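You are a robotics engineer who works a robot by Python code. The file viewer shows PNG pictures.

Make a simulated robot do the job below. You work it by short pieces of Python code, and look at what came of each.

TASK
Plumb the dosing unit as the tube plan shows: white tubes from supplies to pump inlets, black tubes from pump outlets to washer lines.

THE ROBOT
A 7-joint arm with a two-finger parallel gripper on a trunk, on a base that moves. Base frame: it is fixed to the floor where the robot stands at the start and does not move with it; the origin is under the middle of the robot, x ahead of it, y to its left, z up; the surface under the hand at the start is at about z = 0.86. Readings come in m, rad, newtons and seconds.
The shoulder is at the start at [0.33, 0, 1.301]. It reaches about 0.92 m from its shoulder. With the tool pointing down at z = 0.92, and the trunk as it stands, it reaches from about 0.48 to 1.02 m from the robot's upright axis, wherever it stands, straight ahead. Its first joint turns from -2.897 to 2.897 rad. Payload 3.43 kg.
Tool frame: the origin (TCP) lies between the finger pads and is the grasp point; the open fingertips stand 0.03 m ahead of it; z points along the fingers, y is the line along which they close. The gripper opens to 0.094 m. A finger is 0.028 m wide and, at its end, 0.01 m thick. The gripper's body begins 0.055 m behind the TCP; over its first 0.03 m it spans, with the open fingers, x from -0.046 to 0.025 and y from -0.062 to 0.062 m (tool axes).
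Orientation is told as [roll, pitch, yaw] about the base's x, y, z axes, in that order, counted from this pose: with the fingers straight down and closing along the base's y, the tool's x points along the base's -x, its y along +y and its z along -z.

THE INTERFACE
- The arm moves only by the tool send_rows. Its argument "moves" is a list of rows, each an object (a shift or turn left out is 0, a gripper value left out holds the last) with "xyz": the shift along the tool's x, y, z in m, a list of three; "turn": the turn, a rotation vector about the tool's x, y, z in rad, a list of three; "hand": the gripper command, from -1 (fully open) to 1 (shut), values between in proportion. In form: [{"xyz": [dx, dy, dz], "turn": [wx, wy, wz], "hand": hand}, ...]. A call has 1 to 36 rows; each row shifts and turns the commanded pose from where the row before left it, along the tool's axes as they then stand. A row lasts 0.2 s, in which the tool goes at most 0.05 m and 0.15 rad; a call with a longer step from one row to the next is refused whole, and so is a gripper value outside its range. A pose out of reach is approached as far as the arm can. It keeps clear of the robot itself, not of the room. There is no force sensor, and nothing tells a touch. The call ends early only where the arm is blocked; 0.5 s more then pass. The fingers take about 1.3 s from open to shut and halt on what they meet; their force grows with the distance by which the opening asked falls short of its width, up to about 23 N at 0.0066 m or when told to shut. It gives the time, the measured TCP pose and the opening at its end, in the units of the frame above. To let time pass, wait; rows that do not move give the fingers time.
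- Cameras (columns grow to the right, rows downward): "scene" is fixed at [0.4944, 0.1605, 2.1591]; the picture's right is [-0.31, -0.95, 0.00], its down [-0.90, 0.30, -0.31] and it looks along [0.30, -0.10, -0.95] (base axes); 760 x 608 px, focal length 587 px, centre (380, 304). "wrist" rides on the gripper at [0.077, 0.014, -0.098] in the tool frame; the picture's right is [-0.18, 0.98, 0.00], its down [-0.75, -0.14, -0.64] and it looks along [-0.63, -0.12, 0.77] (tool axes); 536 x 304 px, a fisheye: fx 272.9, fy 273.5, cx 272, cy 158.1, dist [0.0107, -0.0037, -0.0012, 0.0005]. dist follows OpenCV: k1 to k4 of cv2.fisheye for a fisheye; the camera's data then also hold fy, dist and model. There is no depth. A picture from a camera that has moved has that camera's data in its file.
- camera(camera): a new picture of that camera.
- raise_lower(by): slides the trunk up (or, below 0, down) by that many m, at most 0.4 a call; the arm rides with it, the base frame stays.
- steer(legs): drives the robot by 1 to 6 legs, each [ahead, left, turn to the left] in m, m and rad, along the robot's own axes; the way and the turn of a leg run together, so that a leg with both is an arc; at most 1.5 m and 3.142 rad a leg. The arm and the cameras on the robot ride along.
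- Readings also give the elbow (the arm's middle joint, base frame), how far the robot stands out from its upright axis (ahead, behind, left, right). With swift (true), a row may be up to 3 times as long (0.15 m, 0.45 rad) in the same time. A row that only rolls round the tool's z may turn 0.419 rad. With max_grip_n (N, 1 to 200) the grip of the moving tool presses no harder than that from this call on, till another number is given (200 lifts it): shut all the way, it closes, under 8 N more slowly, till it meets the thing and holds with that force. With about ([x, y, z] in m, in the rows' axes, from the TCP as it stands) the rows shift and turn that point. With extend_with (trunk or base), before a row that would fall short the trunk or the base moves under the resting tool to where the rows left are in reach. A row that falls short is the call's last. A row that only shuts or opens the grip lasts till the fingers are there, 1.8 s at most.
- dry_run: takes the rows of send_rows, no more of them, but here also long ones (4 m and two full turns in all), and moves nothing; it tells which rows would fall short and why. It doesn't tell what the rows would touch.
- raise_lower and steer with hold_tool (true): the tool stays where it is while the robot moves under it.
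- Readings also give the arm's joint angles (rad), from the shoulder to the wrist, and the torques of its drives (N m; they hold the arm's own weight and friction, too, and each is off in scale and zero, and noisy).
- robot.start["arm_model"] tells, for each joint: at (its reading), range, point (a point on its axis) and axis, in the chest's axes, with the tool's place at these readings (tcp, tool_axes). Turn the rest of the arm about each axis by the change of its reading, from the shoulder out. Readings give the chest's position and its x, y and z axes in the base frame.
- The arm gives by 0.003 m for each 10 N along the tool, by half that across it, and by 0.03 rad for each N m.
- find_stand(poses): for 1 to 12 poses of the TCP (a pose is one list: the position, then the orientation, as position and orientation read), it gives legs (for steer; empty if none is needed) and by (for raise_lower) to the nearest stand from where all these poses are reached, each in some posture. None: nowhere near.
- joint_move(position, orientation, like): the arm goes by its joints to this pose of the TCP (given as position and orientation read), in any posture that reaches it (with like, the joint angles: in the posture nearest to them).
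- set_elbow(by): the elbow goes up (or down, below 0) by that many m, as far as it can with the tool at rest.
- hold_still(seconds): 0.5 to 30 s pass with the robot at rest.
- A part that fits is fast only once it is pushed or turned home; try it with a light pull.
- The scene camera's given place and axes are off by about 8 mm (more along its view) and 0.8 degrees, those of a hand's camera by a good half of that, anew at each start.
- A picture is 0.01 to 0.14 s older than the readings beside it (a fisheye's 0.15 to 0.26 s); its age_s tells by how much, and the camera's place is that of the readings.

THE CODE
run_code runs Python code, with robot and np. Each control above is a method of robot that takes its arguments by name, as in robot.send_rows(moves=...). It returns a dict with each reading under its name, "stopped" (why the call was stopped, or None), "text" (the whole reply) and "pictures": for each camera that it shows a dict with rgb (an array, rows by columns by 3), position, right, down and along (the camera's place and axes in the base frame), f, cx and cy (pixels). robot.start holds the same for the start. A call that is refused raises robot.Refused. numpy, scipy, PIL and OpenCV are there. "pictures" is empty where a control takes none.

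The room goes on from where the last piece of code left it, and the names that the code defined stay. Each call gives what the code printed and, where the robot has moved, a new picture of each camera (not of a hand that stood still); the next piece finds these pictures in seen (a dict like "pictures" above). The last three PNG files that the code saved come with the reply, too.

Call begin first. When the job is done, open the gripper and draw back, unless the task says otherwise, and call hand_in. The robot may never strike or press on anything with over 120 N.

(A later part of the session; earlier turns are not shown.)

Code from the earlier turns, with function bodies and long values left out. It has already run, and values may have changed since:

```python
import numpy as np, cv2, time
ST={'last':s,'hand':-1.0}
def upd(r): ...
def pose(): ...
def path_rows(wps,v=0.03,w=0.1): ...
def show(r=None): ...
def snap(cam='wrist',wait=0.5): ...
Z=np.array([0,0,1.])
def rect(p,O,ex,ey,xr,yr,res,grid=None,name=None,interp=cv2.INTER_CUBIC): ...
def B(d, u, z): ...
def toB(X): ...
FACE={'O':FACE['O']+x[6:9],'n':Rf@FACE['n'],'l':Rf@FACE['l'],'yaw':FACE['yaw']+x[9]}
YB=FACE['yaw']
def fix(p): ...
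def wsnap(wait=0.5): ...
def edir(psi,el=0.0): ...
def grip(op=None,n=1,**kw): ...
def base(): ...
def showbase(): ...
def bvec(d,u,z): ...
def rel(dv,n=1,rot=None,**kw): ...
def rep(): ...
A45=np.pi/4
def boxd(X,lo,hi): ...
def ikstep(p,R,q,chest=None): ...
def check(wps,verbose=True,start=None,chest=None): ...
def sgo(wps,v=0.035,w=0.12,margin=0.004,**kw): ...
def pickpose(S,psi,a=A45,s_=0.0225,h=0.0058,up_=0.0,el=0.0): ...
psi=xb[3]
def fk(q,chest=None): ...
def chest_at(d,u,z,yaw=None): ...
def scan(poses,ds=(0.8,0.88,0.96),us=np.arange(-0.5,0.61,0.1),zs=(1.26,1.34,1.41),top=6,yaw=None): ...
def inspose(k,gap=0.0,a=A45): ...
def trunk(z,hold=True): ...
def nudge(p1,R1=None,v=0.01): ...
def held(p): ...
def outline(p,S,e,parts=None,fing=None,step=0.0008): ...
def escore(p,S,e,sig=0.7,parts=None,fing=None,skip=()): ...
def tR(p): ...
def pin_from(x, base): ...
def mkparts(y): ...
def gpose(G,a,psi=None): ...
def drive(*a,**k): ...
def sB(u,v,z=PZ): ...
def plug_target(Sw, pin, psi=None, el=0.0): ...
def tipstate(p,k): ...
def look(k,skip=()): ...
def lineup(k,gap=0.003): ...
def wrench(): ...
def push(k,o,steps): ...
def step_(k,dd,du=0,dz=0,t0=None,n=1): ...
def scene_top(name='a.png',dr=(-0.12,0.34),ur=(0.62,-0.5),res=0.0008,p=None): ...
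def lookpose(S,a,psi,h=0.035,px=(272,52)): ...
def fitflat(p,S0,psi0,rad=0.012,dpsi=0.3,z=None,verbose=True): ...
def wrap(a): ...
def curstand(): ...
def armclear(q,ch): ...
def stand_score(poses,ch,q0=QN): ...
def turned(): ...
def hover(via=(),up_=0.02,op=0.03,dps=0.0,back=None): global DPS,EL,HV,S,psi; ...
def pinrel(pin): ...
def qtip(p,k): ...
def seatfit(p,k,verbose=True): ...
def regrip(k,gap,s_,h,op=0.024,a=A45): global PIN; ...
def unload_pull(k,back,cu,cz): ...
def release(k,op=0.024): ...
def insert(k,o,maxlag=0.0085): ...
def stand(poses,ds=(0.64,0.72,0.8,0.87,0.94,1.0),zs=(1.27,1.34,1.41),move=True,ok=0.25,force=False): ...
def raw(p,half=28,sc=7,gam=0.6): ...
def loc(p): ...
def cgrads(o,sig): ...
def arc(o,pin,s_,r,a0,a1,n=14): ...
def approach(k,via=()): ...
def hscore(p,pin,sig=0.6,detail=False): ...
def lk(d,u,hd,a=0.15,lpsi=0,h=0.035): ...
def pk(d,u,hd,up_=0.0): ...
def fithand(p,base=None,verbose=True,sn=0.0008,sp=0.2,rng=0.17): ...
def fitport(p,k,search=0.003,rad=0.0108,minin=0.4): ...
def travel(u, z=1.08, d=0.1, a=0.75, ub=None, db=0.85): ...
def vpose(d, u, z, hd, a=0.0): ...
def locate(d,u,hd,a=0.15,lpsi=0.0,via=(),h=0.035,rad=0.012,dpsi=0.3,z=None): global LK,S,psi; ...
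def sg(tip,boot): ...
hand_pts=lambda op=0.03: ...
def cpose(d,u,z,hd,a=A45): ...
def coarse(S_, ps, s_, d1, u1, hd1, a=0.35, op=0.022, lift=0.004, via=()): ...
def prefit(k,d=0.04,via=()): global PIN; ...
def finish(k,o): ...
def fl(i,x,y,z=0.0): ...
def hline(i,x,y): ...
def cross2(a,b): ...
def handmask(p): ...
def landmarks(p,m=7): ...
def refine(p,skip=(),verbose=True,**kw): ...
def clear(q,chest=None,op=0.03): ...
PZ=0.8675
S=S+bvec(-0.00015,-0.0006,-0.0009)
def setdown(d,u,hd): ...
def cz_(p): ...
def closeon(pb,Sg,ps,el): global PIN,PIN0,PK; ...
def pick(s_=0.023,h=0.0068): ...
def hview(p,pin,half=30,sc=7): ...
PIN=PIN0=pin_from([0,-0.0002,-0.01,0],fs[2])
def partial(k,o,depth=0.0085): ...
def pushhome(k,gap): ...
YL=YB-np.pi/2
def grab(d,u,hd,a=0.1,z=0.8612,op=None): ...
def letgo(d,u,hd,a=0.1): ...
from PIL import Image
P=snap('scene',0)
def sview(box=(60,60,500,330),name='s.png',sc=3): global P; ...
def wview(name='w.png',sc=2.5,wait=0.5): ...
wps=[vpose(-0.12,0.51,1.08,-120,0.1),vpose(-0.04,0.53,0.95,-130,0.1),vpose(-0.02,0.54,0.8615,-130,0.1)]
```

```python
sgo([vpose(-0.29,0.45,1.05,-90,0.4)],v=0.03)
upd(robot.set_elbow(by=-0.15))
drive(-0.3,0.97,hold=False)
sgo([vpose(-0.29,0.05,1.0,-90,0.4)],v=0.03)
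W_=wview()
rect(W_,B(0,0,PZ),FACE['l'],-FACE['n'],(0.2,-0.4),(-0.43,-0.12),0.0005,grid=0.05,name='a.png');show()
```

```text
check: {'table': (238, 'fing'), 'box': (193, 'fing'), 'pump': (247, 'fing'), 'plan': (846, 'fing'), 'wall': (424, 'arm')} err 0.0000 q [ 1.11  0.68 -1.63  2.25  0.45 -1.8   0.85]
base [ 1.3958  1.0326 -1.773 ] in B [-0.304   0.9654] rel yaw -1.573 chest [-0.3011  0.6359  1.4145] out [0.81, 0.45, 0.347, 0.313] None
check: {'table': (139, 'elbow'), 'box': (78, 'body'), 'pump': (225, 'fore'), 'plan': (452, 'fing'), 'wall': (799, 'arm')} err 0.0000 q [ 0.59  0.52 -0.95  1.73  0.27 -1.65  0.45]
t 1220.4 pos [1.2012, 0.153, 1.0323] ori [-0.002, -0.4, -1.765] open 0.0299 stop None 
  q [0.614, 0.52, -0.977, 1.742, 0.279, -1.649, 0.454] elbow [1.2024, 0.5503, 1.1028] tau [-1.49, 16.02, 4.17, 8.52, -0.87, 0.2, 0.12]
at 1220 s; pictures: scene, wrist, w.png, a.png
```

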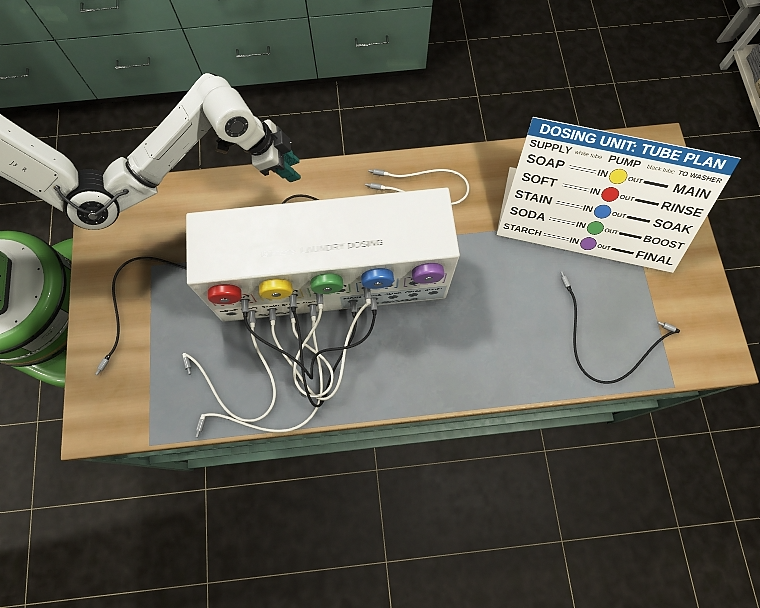

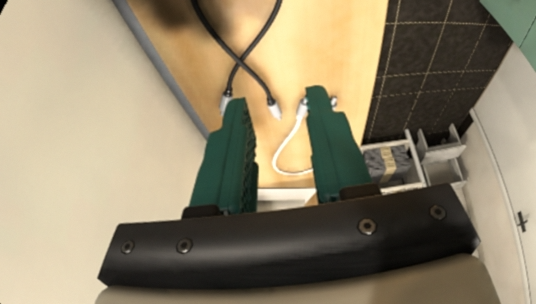

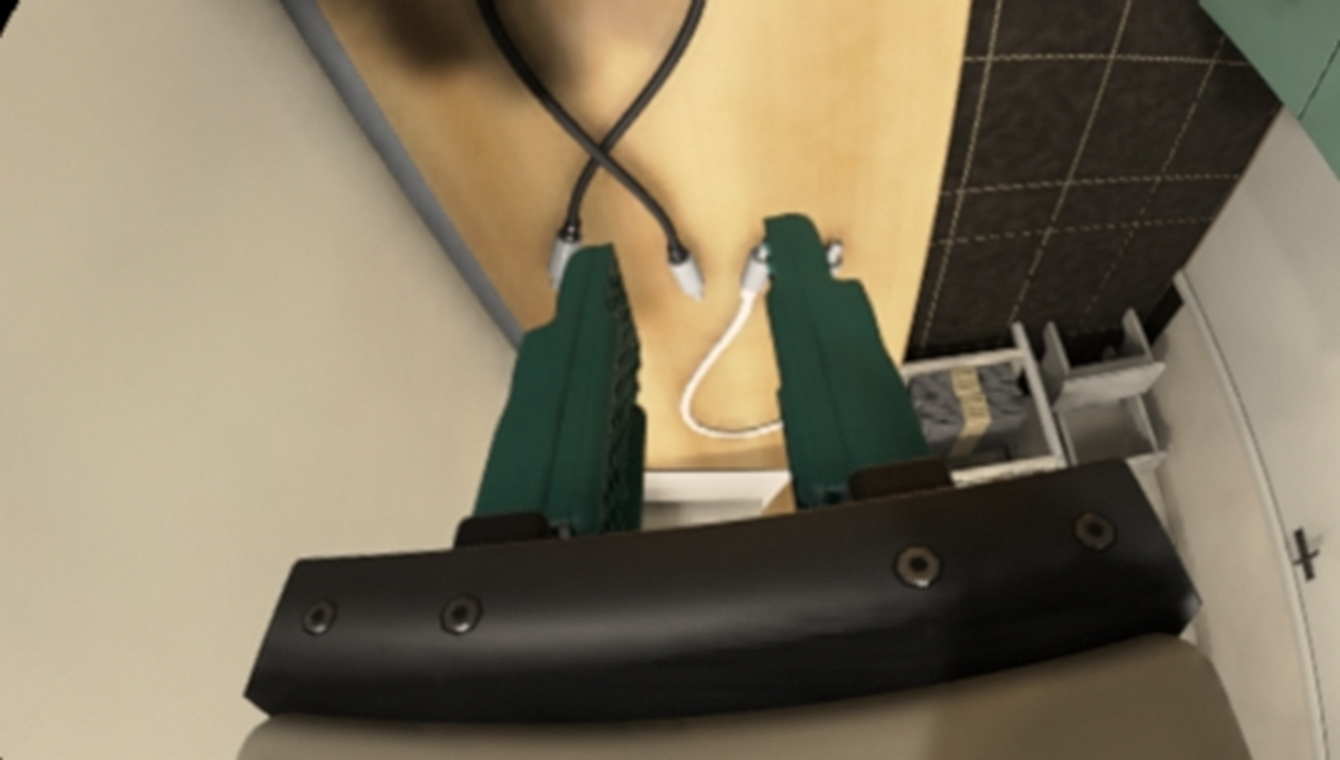

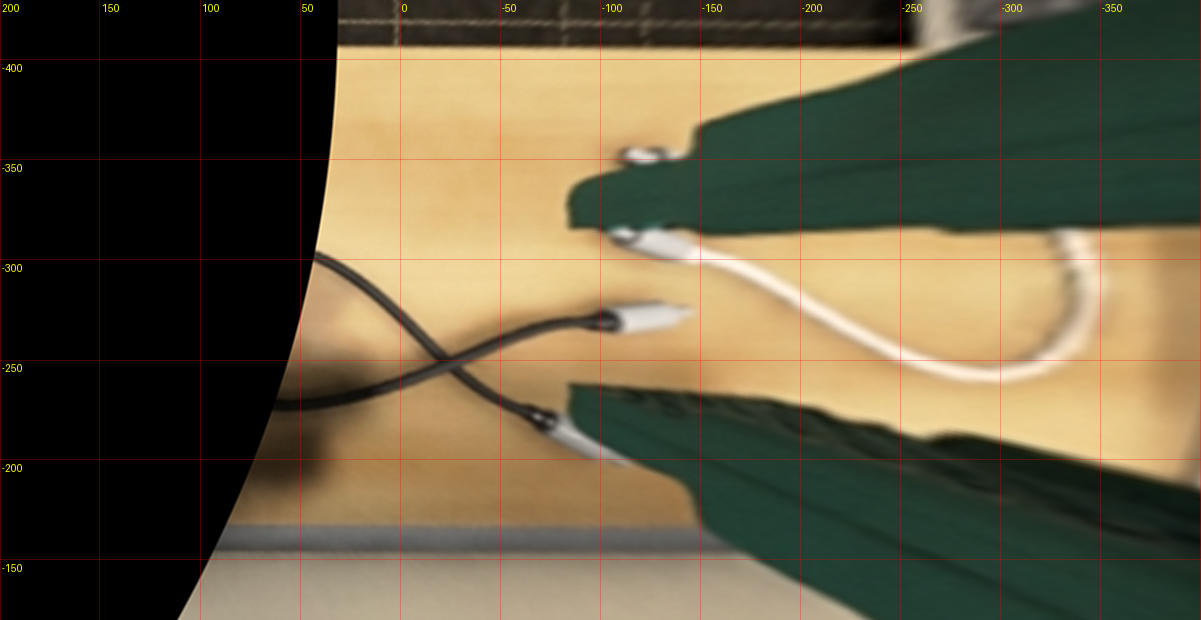

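```python
WHITE=False
for z in (1.41,1.35,1.3):
  for ub in (0.97,0.94):
    ch=chest_at(-0.3,ub,z,YL)
    print(z,ub,stand_score([lk(-0.273,-0.134,-84,0.45,-88),pk(-0.273,-0.134,-84,0.02),pk(-0.273,-0.134,-84)],ch,ST['last']['joint angles'])[:2])
```

```text
1.41 0.97 (-1, 0)
1.41 0.94 (np.float64(0.006318461620605564), np.float64(0.04368060121012818))
1.35 0.97 (np.float64(-0.15144553318541704), np.float64(0.06985940363354229))
1.35 0.94 (np.float64(0.34383106614041237), np.float64(0.030915658178022665))
1.3 0.97 (np.float64(0.19927463837246517), np.float64(0.032517472241879466))
1.3 0.94 (np.float64(0.4903970409686026), np.float64(0.016542136011045636))
at 1220 s; pictures: none, as the robot has not moved
```

```python
_refine=refine
def refine(p,skip=(),verbose=True,**kw):
    c=toB(p['position'])
    if c[0]<0.02:
        fix(p);p['det']={};return p
    return _refine(p,skip=skip,verbose=verbose,**kw)
drive(-0.3,0.94);trunk(1.35)
locate(-0.273,-0.134,-84,a=0.45,lpsi=-88);print(toB(S),np.degrees(psi-YB));show()
```

```text
base [ 1.3851  1.0074 -1.768 ] in B [-0.2985  0.9385] rel yaw -1.568 chest [-0.297   0.6108  1.4146] out [0.9, 0.45, 0.347, 0.316] None
check: {'table': (85, 'fing'), 'box': (28, 'elbow'), 'pump': (171, 'elbow'), 'plan': (274, 'fing'), 'wall': (897, 'arm')} err 0.0001 q [ 0.29  0.9  -0.88  0.88  0.5  -1.13  0.35]
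plug at [-271.3 -132.8  867.5] heading rel -83.8 deg score 3.16
[-0.2713 -0.1328  0.8675] -83.77440966713316
t 1225.9 pos [1.1488, -0.0221, 0.9291] ori [0.003, -0.448, -1.739] open 0.0299 stop None 
  q [0.3, 0.902, -0.901, 0.888, 0.513, -1.134, 0.356] elbow [1.1959, 0.4059, 1.1391] tau [-1.46, 24.87, 4.28, 7.71, -0.95, 0.31, 0.12]
at 1226 s; pictures: scene, wrist, a.png
```

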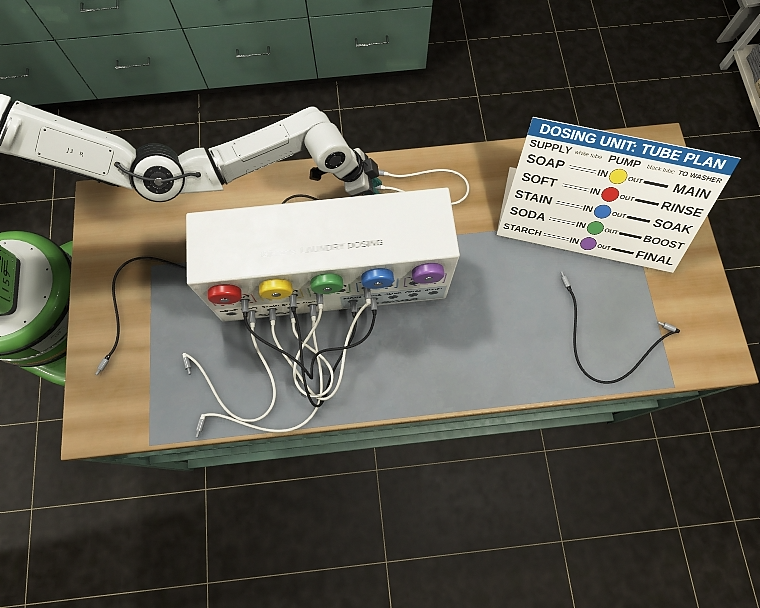

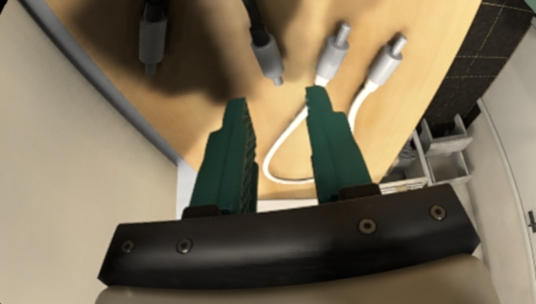

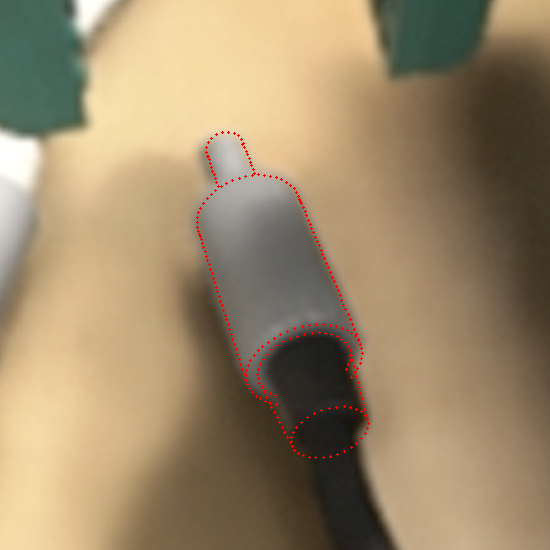

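```python
drive(-0.35,0.94)
locate(-0.2713,-0.1328,-84,a=0.45,lpsi=-88)
hover(back=bvec(0,0,0.015),op=0.027);show()
```

```text
base [ 1.4322  0.9996 -1.77  ] in B [-0.3462  0.9403] rel yaw -1.570 chest [-0.3479  0.6109  1.3501] out [1.085, 0.45, 0.327, 0.343] None
check: {'table': (85, 'fing'), 'box': (54, 'body'), 'pump': (206, 'body'), 'plan': (274, 'fing'), 'wall': (997, 'arm')} err 0.0000 q [ 0.36  0.91 -0.88  0.85  0.55 -1.11  0.25]
plug at [-272.4 -132.4  867.5] heading rel -82.8 deg score 2.74
check: {'table': (51, 'cam'), 'box': (44, 'body'), 'pump': (197, 'wrist'), 'plan': (276, 'fing'), 'wall': (924, 'arm')} err 0.0001 q [ 0.54  0.66 -0.89  1.15  0.37 -0.83  0.18]
joint fit: shift [ 0.1 -1.7 -1. ] z 866.1 dpsi 0.3 el 1.9 lat -0.9 score 5.85
t 1230.5 pos [1.1474, -0.0023, 0.9114] ori [-0.006, -0.788, -1.639] open 0.0299 stop None 
  q [0.536, 0.654, -0.876, 1.159, 0.367, -0.831, 0.164] elbow [1.2256, 0.476, 1.0682] tau [-1.49, 21.45, 4.24, 8.72, -0.88, 0.58, 0.12]
at 1231 s; pictures: scene, wrist, a.png
```

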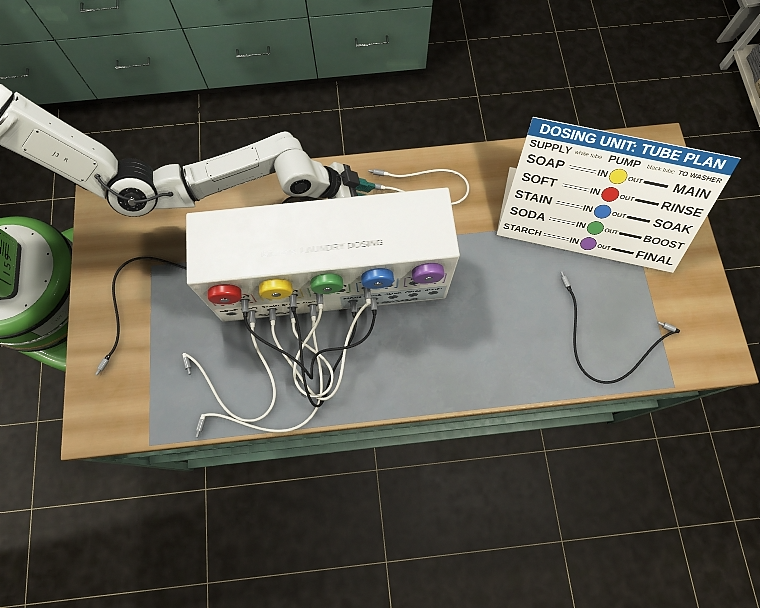

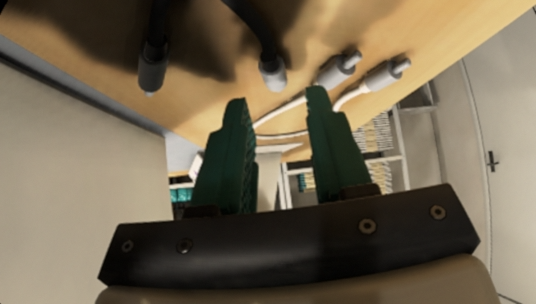

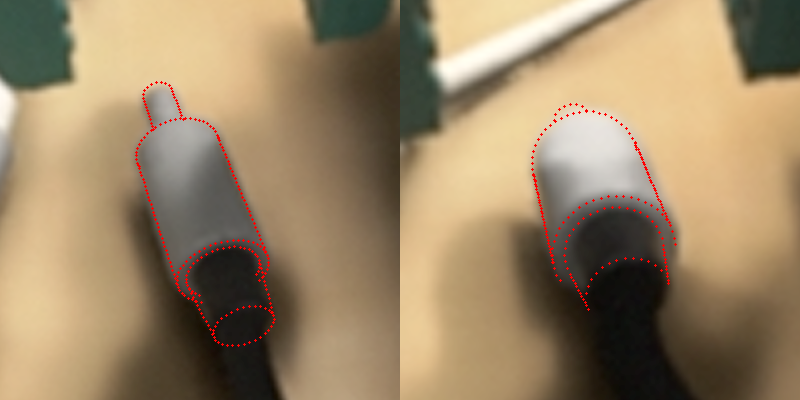

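```python
grip(0.025);pick()
Image.fromarray(hview(PK,PIN)).save('a.png');show()
```

```text
corner err mm: along -0.5 side -0.4 up 0.4 tries 1
opening 0.0122 | shoulder ahead of corner 23.5, axis above corner 5.0 mm, pitch -0.1
in hand: dy -0.31 dn 2.00 mm dpitch 0.4 dyaw -0.1 deg, scores [5.4 2.6 6.3 3.3] | shoulder ahead of corner 23.6, axis above corner 6.9 mm, pitch 0.2
t 1235.6 pos [1.1469, -0.0034, 0.8917] ori [0.002, -0.786, -1.637] open 0.0122 stop None 
  q [0.517, 0.66, -0.876, 1.082, 0.396, -0.763, 0.136] elbow [1.2288, 0.4715, 1.0703] tau [-1.8, 20.37, 3.64, 8.2, -0.66, 0.43, 0.14]
at 1236 s; pictures: scene, wrist, a.png
```

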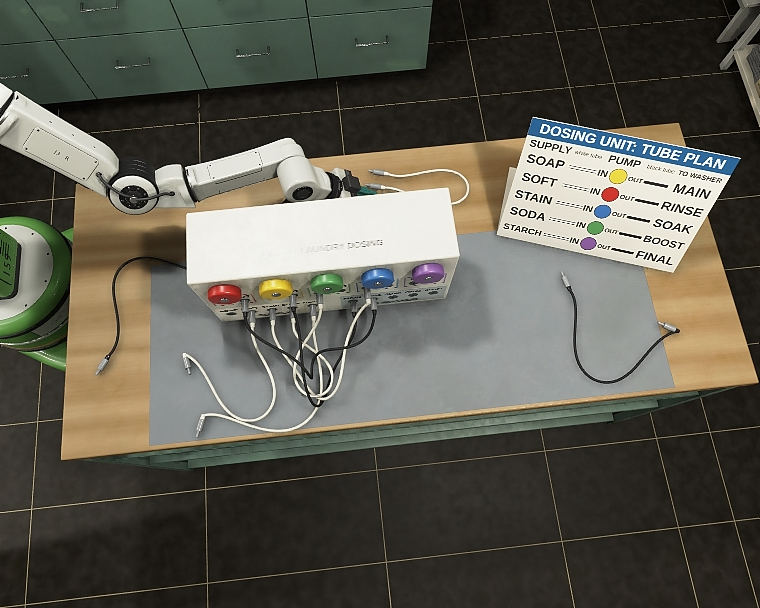

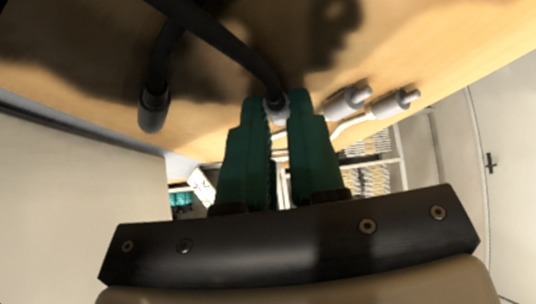

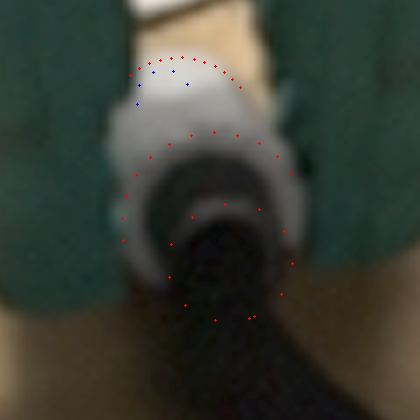

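```python
def G_(): 
    p,R=pose();return toB(p+R@np.array([0.0099,0,0.0259]))
g=G_();print(g)
sgo([gpose(B(g[0],g[1]+0.005,g[2]+0.04),A45,psi)],v=0.01)
sgo([gpose(B(-0.285,-0.07,1.02),0.8,YL),gpose(B(-0.29,0.0,1.2),1.1,YL)],v=0.02)
trunk(1.41)
sgo([gpose(B(-0.29,0.02,1.40),1.5,YL)],v=0.02)
sview();wview();show()
```

```text
[-0.268  -0.1107  0.8664]
check: {'table': (50, 'cam'), 'box': (42, 'body'), 'pump': (195, 'wrist'), 'plan': (286, 'fing'), 'wall': (920, 'arm')} err 0.0000 q [ 0.56  0.65 -0.87  1.23  0.37 -0.89  0.16]
check: {'table': (87, 'cam'), 'box': (48, 'body'), 'pump': (201, 'body'), 'plan': (296, 'fing'), 'wall': (893, 'arm')} err 0.0000 q [ 0.64  0.59 -0.8   2.14  0.12 -1.46  0.38]
check: {'table': (161, 'elbow'), 'box': (82, 'elbow'), 'pump': (203, 'elbow'), 'plan': (419, 'fing'), 'wall': (864, 'arm')} err 0.0000 q [ 0.65  0.66 -0.78  2.29  0.02 -1.29  0.44]
t 1248.3 pos [1.1989, 0.1316, 1.4119] ori [0.064, -1.501, -1.837] open 0.0124 stop None 
  q [0.651, 0.651, -0.782, 2.285, 0.012, -1.279, 0.443] elbow [1.2021, 0.4958, 1.1342] tau [-1.51, 16.53, 4.05, 5.58, -0.63, 0.93, 0.13]
at 1249 s; pictures: scene, wrist, s.png, w.png
```

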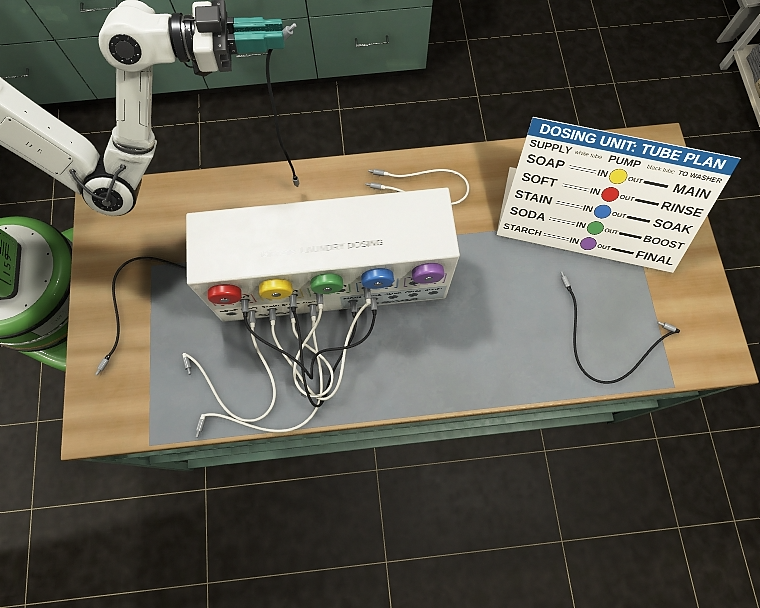

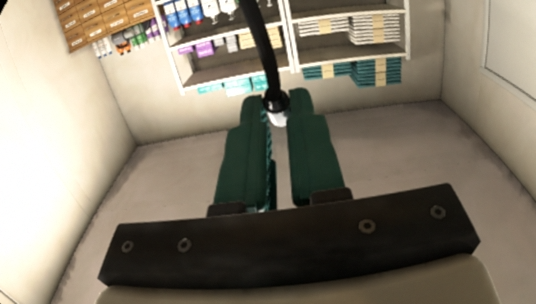

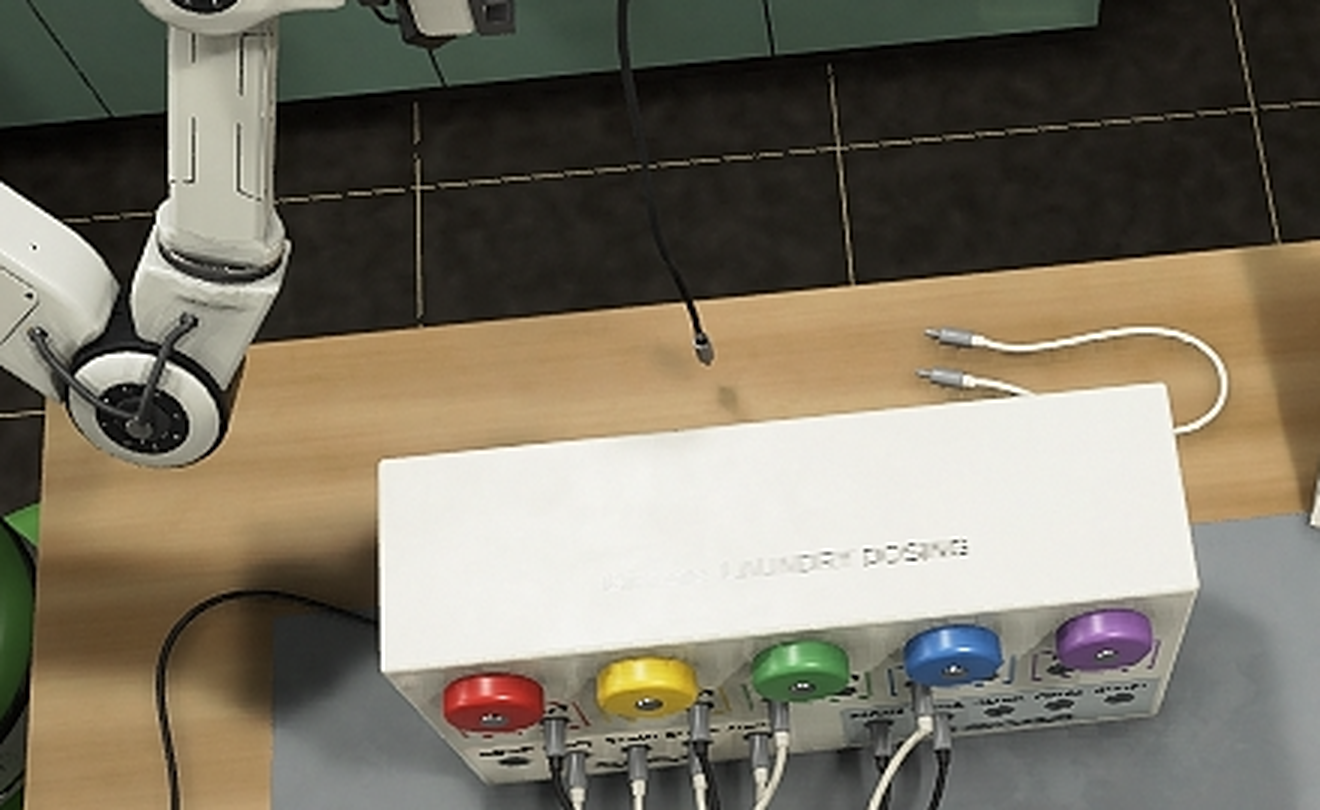

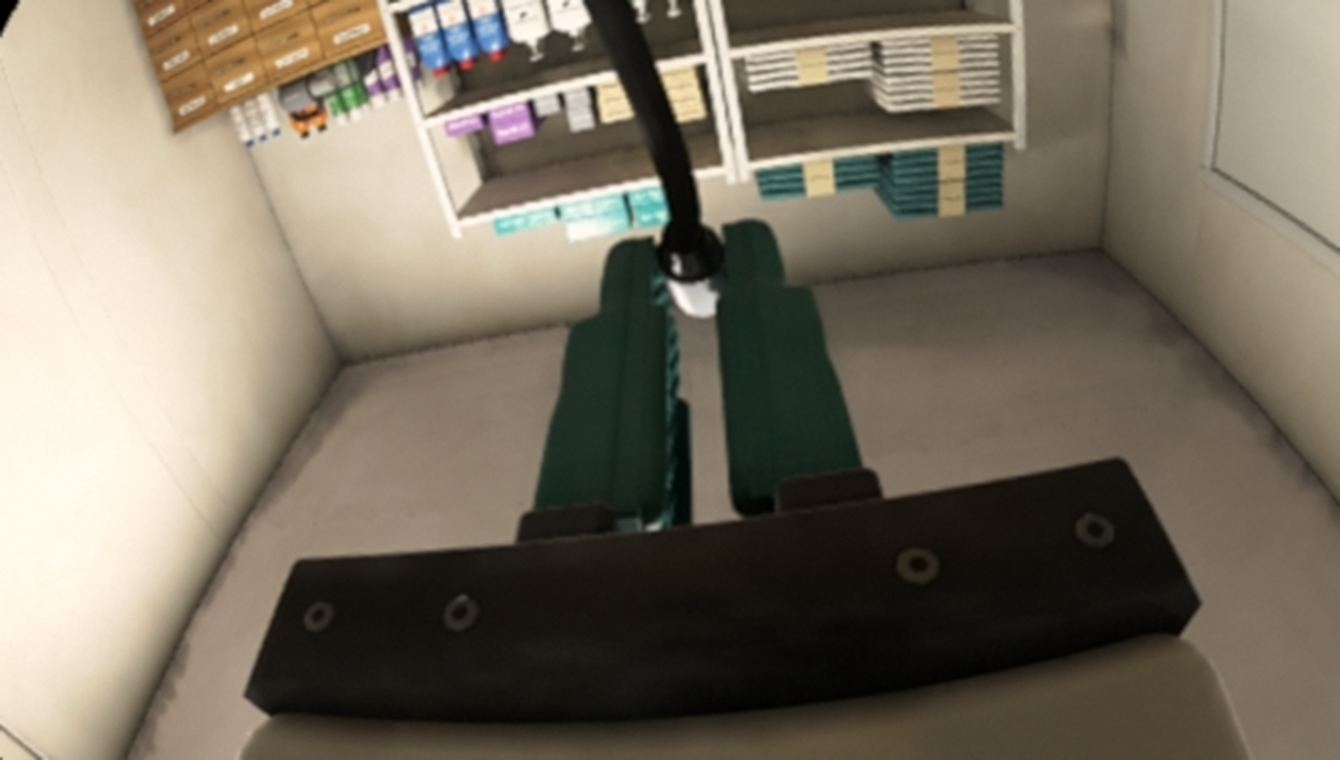

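```python
def carrypose():
    b=base();f=edir(b[2]);l=np.cross(Z,f)
    return gpose(np.r_[b[:2],1.58]+0.75*f-0.39*l,1.85,b[2]-0.5)
sgo([gpose(B(-0.33,0.04,1.55),1.8,YL)],v=0.02)
drive(-0.33,1.08,hold=False)
sgo([carrypose()],v=0.025)
drive(-0.1,1.08,hold=False)
print(G_());show()
drive(-0.1,1.08,hold=False,yaw=YB)
print(G_());show()
```

```text
check: {'table': (209, 'elbow'), 'box': (52, 'elbow'), 'pump': (185, 'elbow'), 'plan': (515, 'fing'), 'wall': (919, 'arm')} err 0.0000 q [ 0.52  0.88 -0.73  2.29 -0.13 -1.26  0.56]
base [ 1.4459  1.1415 -1.769 ] in B [-0.3314  1.0821] rel yaw -1.569 chest [-0.3318  0.749   1.4123] out [0.905, 0.45, 0.337, 0.34] None
check: {'table': (258, 'elbow'), 'box': (162, 'elbow'), 'pump': (252, 'elbow'), 'plan': (722, 'fing'), 'wall': (713, 'arm')} err 0.0000 q [ 1.09  0.85 -0.4   2.3   0.23 -1.18  0.29]
base [ 1.2194  1.1826 -1.772 ] in B [-0.1012  1.0772] rel yaw -1.572 chest [-0.1015  0.7479  1.4098] out [0.76, 0.45, 0.308, 0.407] None
[0.2914 0.3288 1.5806]
t 1263.3 pos [0.7033, 0.5485, 1.5831] ori [-3.133, -1.295, 0.866] open 0.0123 stop None 
  q [1.093, 0.862, -0.393, 2.297, 0.244, -1.189, 0.29] elbow [0.8643, 0.7632, 1.1936] tau [-1.63, 19.21, 2.66, 3.55, -0.32, 0.86, 0.17]
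base [ 1.2167  1.185  -0.216 ] in B [-0.0981  1.079 ] rel yaw -0.016 chest [-0.4293  1.0738  1.4112] out [0.76, 0.45, 0.338, 0.408] None
[-0.8424  0.6793  1.5802]
t 1268.0 pos [1.8455, 0.663, 1.5827] ori [-3.136, -1.295, 2.427] open 0.0123 stop None 
  q [1.093, 0.862, -0.393, 2.297, 0.243, -1.19, 0.29] elbow [1.6373, 0.8229, 1.1948] tau [-0.98, 19.27, 2.75, 3.34, -0.16, 1.0, 0.08]
at 1268 s; pictures: scene, wrist
```

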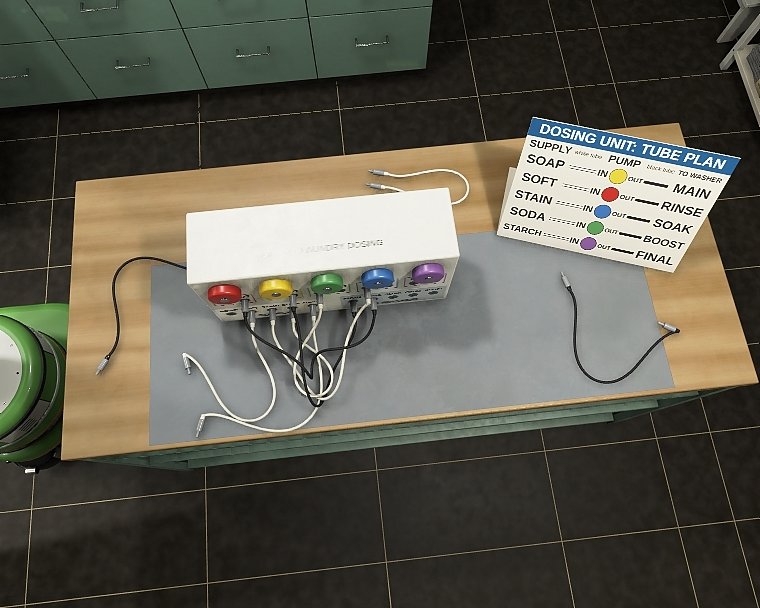

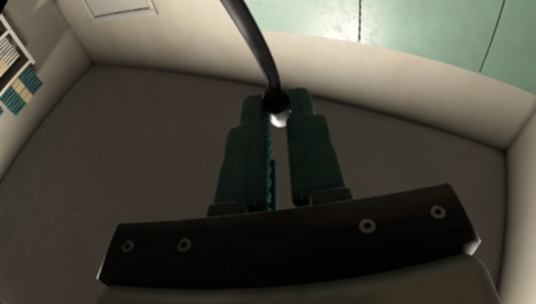

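```python
P2=snap('scene',0)
a_=cv2.cvtColor(P['rgb'],cv2.COLOR_RGB2GRAY).astype(np.float32);b_=cv2.cvtColor(P2['rgb'],cv2.COLOR_RGB2GRAY).astype(np.float32)
print('unit shift px',cv2.phaseCorrelate(a_[205:320,180:465],b_[205:320,180:465]))
for d,u in ((-0.1,1.02),(0.3,1.0),(0.66,0.99),(0.85,0.82)):
    drive(d,u,hold=False)
drive(0.85,0.82,hold=False,yaw=YB)
upd(robot.hold_still(seconds=4));print(G_())
p=wsnap();x=fithand(p,PIN0);Image.fromarray(hview(p,x)).save('a.png')
```

```text
unit shift px ((0.06346508054875244, 0.005099580692878192), 0.9480870970973262)
base [ 1.2113  1.1252 -0.217 ] in B [-0.1047  1.0194] rel yaw -0.017 chest [-0.4321  1.0144  1.4095] out [0.76, 0.45, 0.303, 0.408] None
base [ 0.8063  1.1831 -0.212 ] in B [0.3037 0.9954] rel yaw -0.012 chest [-0.0294  0.9939  1.4101] out [0.76, 0.45, 0.315, 0.408] None
base [ 0.4647  1.2493 -0.208 ] in B [0.6516 0.9923] rel yaw -0.008 chest [0.3224 0.9909 1.4103] out [0.76, 0.45, 0.309, 0.408] None
base [ 0.2332  1.1278 -0.213 ] in B [0.8543 0.8271] rel yaw -0.013 chest [0.5202 0.8197 1.4105] out [0.76, 0.45, 0.33, 0.408] None
base [ 0.2368  1.1169 -0.199 ] in B [0.8486 0.8172] rel yaw 0.001 chest [0.5166 0.8195 1.4113] out [0.76, 0.45, 0.327, 0.408] None
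[0.0988 0.4282 1.58  ]
in hand: dy -0.18 dn -0.37 mm dpitch -2.8 dyaw -0.5 deg, scores [4.5 3.8 1.9 7.6] | shoulder ahead of corner 23.2, axis above corner 6.7 mm, pitch -2.6
at 1288 s; pictures: scene, wrist, a.png
```

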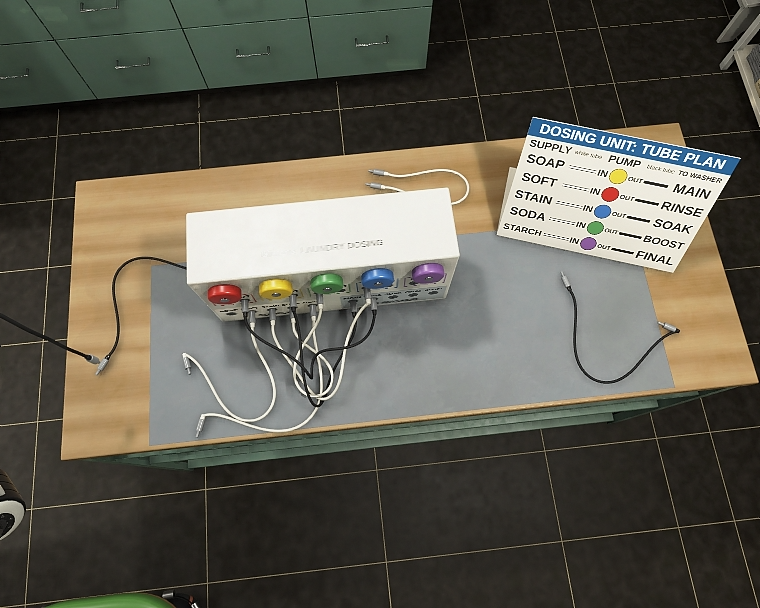

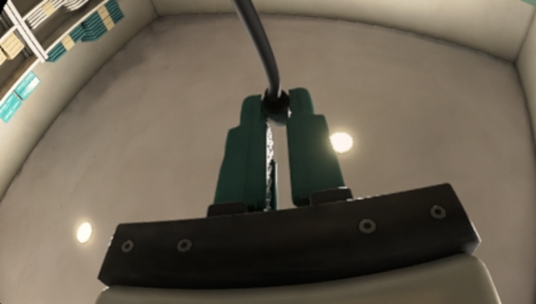

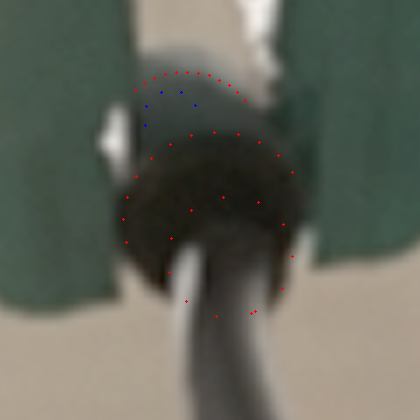

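```python
drive(0.85,-0.07,hold=False)
upd(robot.hold_still(seconds=6))
sgo([gpose(B(0.06,-0.45,1.42),1.6,YB-0.45)],v=0.015,w=0.06)
upd(robot.hold_still(seconds=3))
sview((250,150,700,500));show()
```

```text
base [ 0.0638  0.2422 -0.19  ] in B [ 0.8439 -0.0745] rel yaw 0.010 chest [ 0.514  -0.0747  1.4102] out [0.76, 0.45, 0.327, 0.408] None
check: {'table': (217, 'elbow'), 'box': (283, 'fore'), 'pump': (270, 'fore'), 'plan': (327, 'fing'), 'wall': (1580, 'arm')} err 0.0000 q [ 1.1   0.58 -0.49  2.32  0.22 -1.19  0.19]
t 1306.8 pos [0.7374, -0.268, 1.4292] ori [3.121, -1.542, 2.508] open 0.0123 stop None 
  q [1.093, 0.578, -0.476, 2.311, 0.225, -1.19, 0.182] elbow [0.4669, -0.0368, 1.1203] tau [-1.5, 17.11, 2.34, 5.6, -0.38, 1.01, 0.11]
at 1307 s; pictures: scene, wrist, s.png
```

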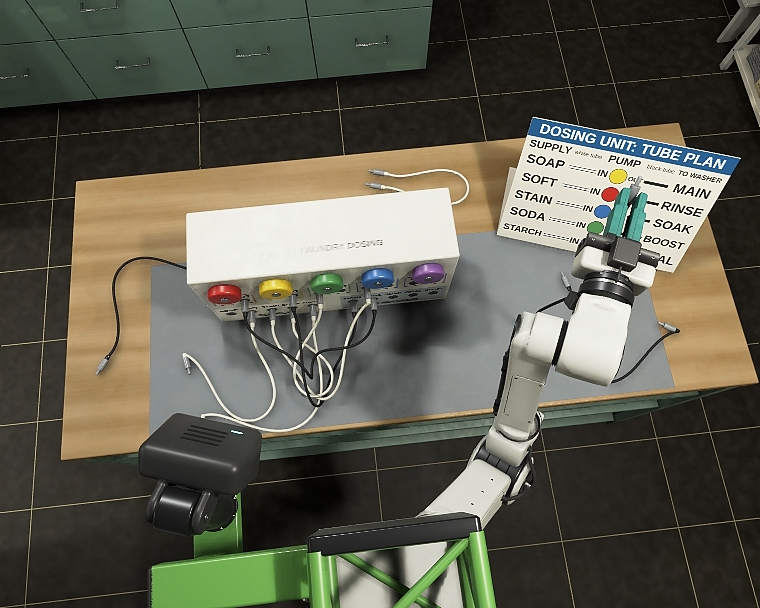

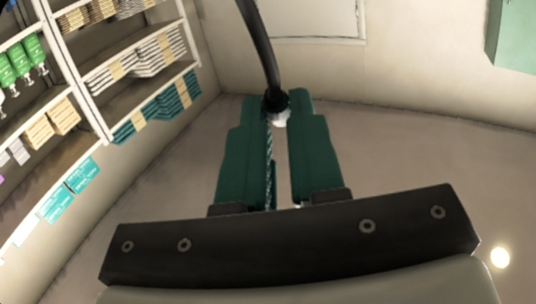

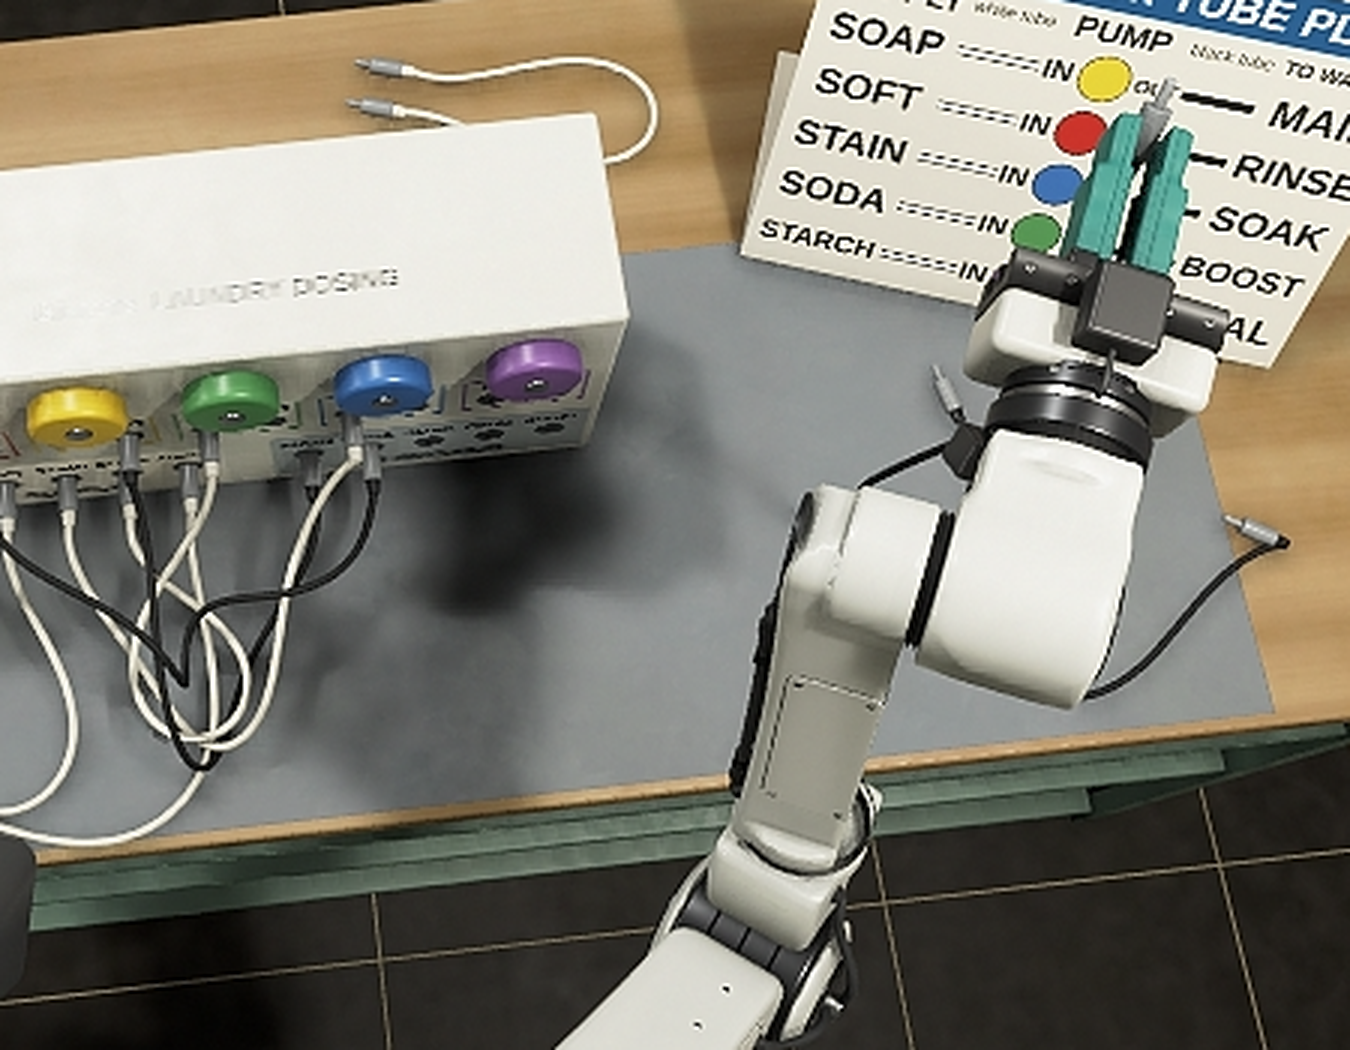

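```python
wps=[gpose(B(0.06,-0.45,1.33),1.4,YB-0.4),gpose(B(0.10,-0.39,1.26),1.15,YB-0.3),gpose(B(0.12,-0.32,1.16),0.9,YB-0.15),gpose(B(0.10,-0.25,1.04),0.75,YB)]
sgo(wps,v=0.015,w=0.06)
sview((250,150,700,500));show()
```

```text
check: {'table': (201, 'elbow'), 'box': (79, 'fing'), 'pump': (53, 'fing'), 'plan': (255, 'fing'), 'wall': (1388, 'arm')} err 0.0000 q [ 1.15 -0.03 -0.74  2.32  0.26 -1.59 -0.31]
t 1314.1 pos [0.747, -0.0748, 1.0651] ori [-0.007, -0.753, -0.193] open 0.0123 stop None 
  q [1.072, -0.03, -0.663, 2.316, 0.253, -1.583, -0.314] elbow [0.4134, 0.169, 1.0376] tau [-1.46, 7.68, 0.05, 8.64, -0.29, 0.57, 0.12]
at 1314 s; pictures: scene, wrist, s.png
```

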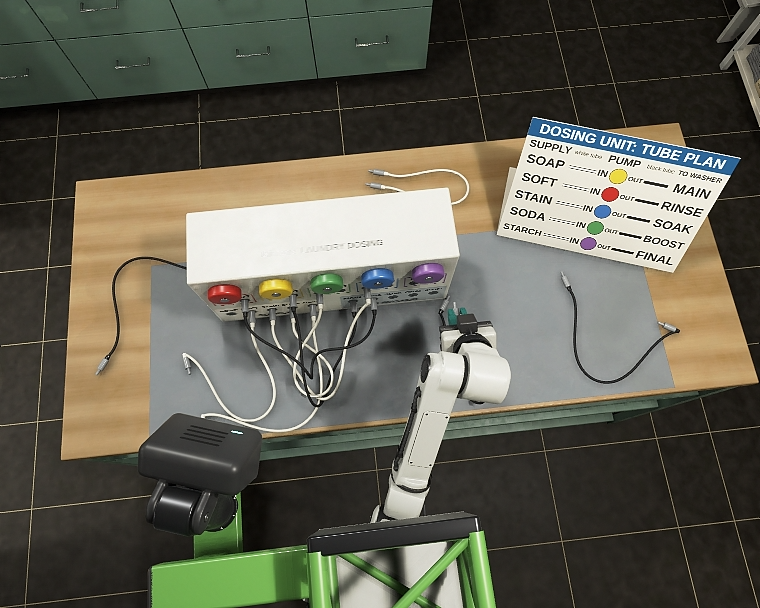

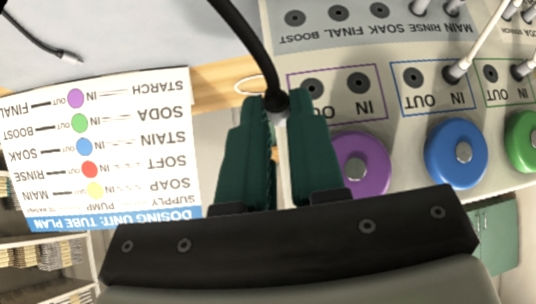

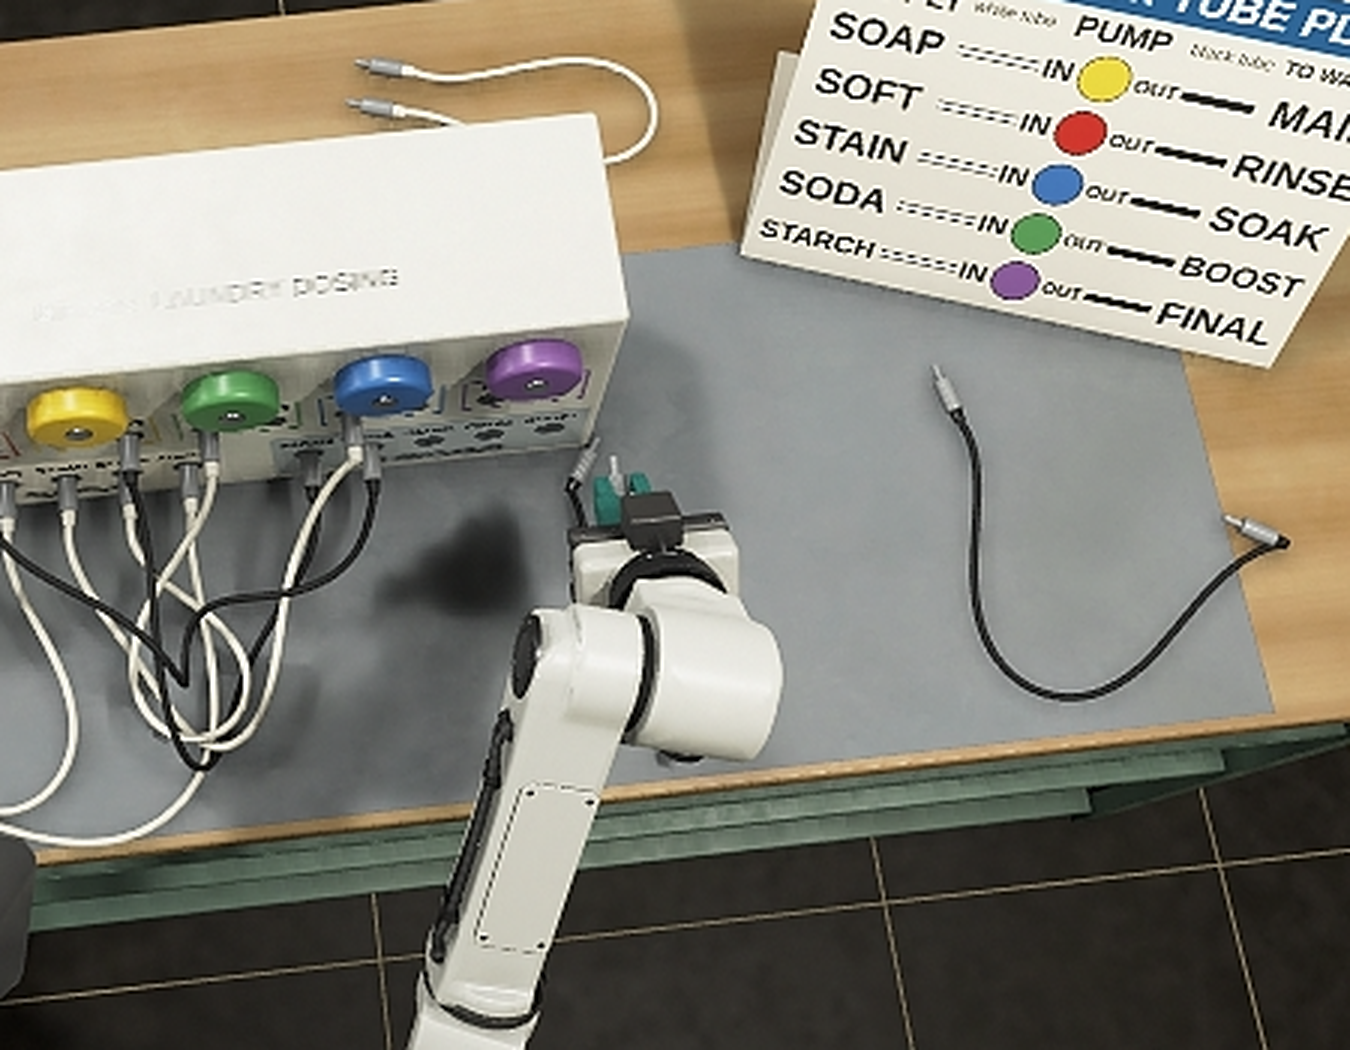

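```python
sgo([gpose(B(0.12,-0.36,1.16),0.9,YB-0.15),gpose(B(0.12,-0.47,1.26),1.15,YB-0.35),gpose(B(0.10,-0.52,1.33),1.3,YB-0.4)],v=0.015,w=0.06)
sview((250,150,700,500));show()
```

```text
check: {'table': (201, 'elbow'), 'box': (82, 'fing'), 'pump': (56, 'fing'), 'plan': (247, 'fing'), 'wall': (1397, 'arm')} err 0.0000 q [ 1.2   0.57 -0.35  2.21  0.54 -1.41 -0.03]
t 1320.7 pos [0.6851, -0.3318, 1.3444] ori [0.016, -1.298, -0.619] open 0.0123 stop None 
  q [1.255, 0.581, -0.407, 2.199, 0.541, -1.391, -0.005] elbow [0.4322, -0.0485, 1.1204] tau [-1.47, 17.97, 2.23, 6.35, -0.27, 0.98, 0.13]
at 1321 s; pictures: scene, wrist, s.png
```

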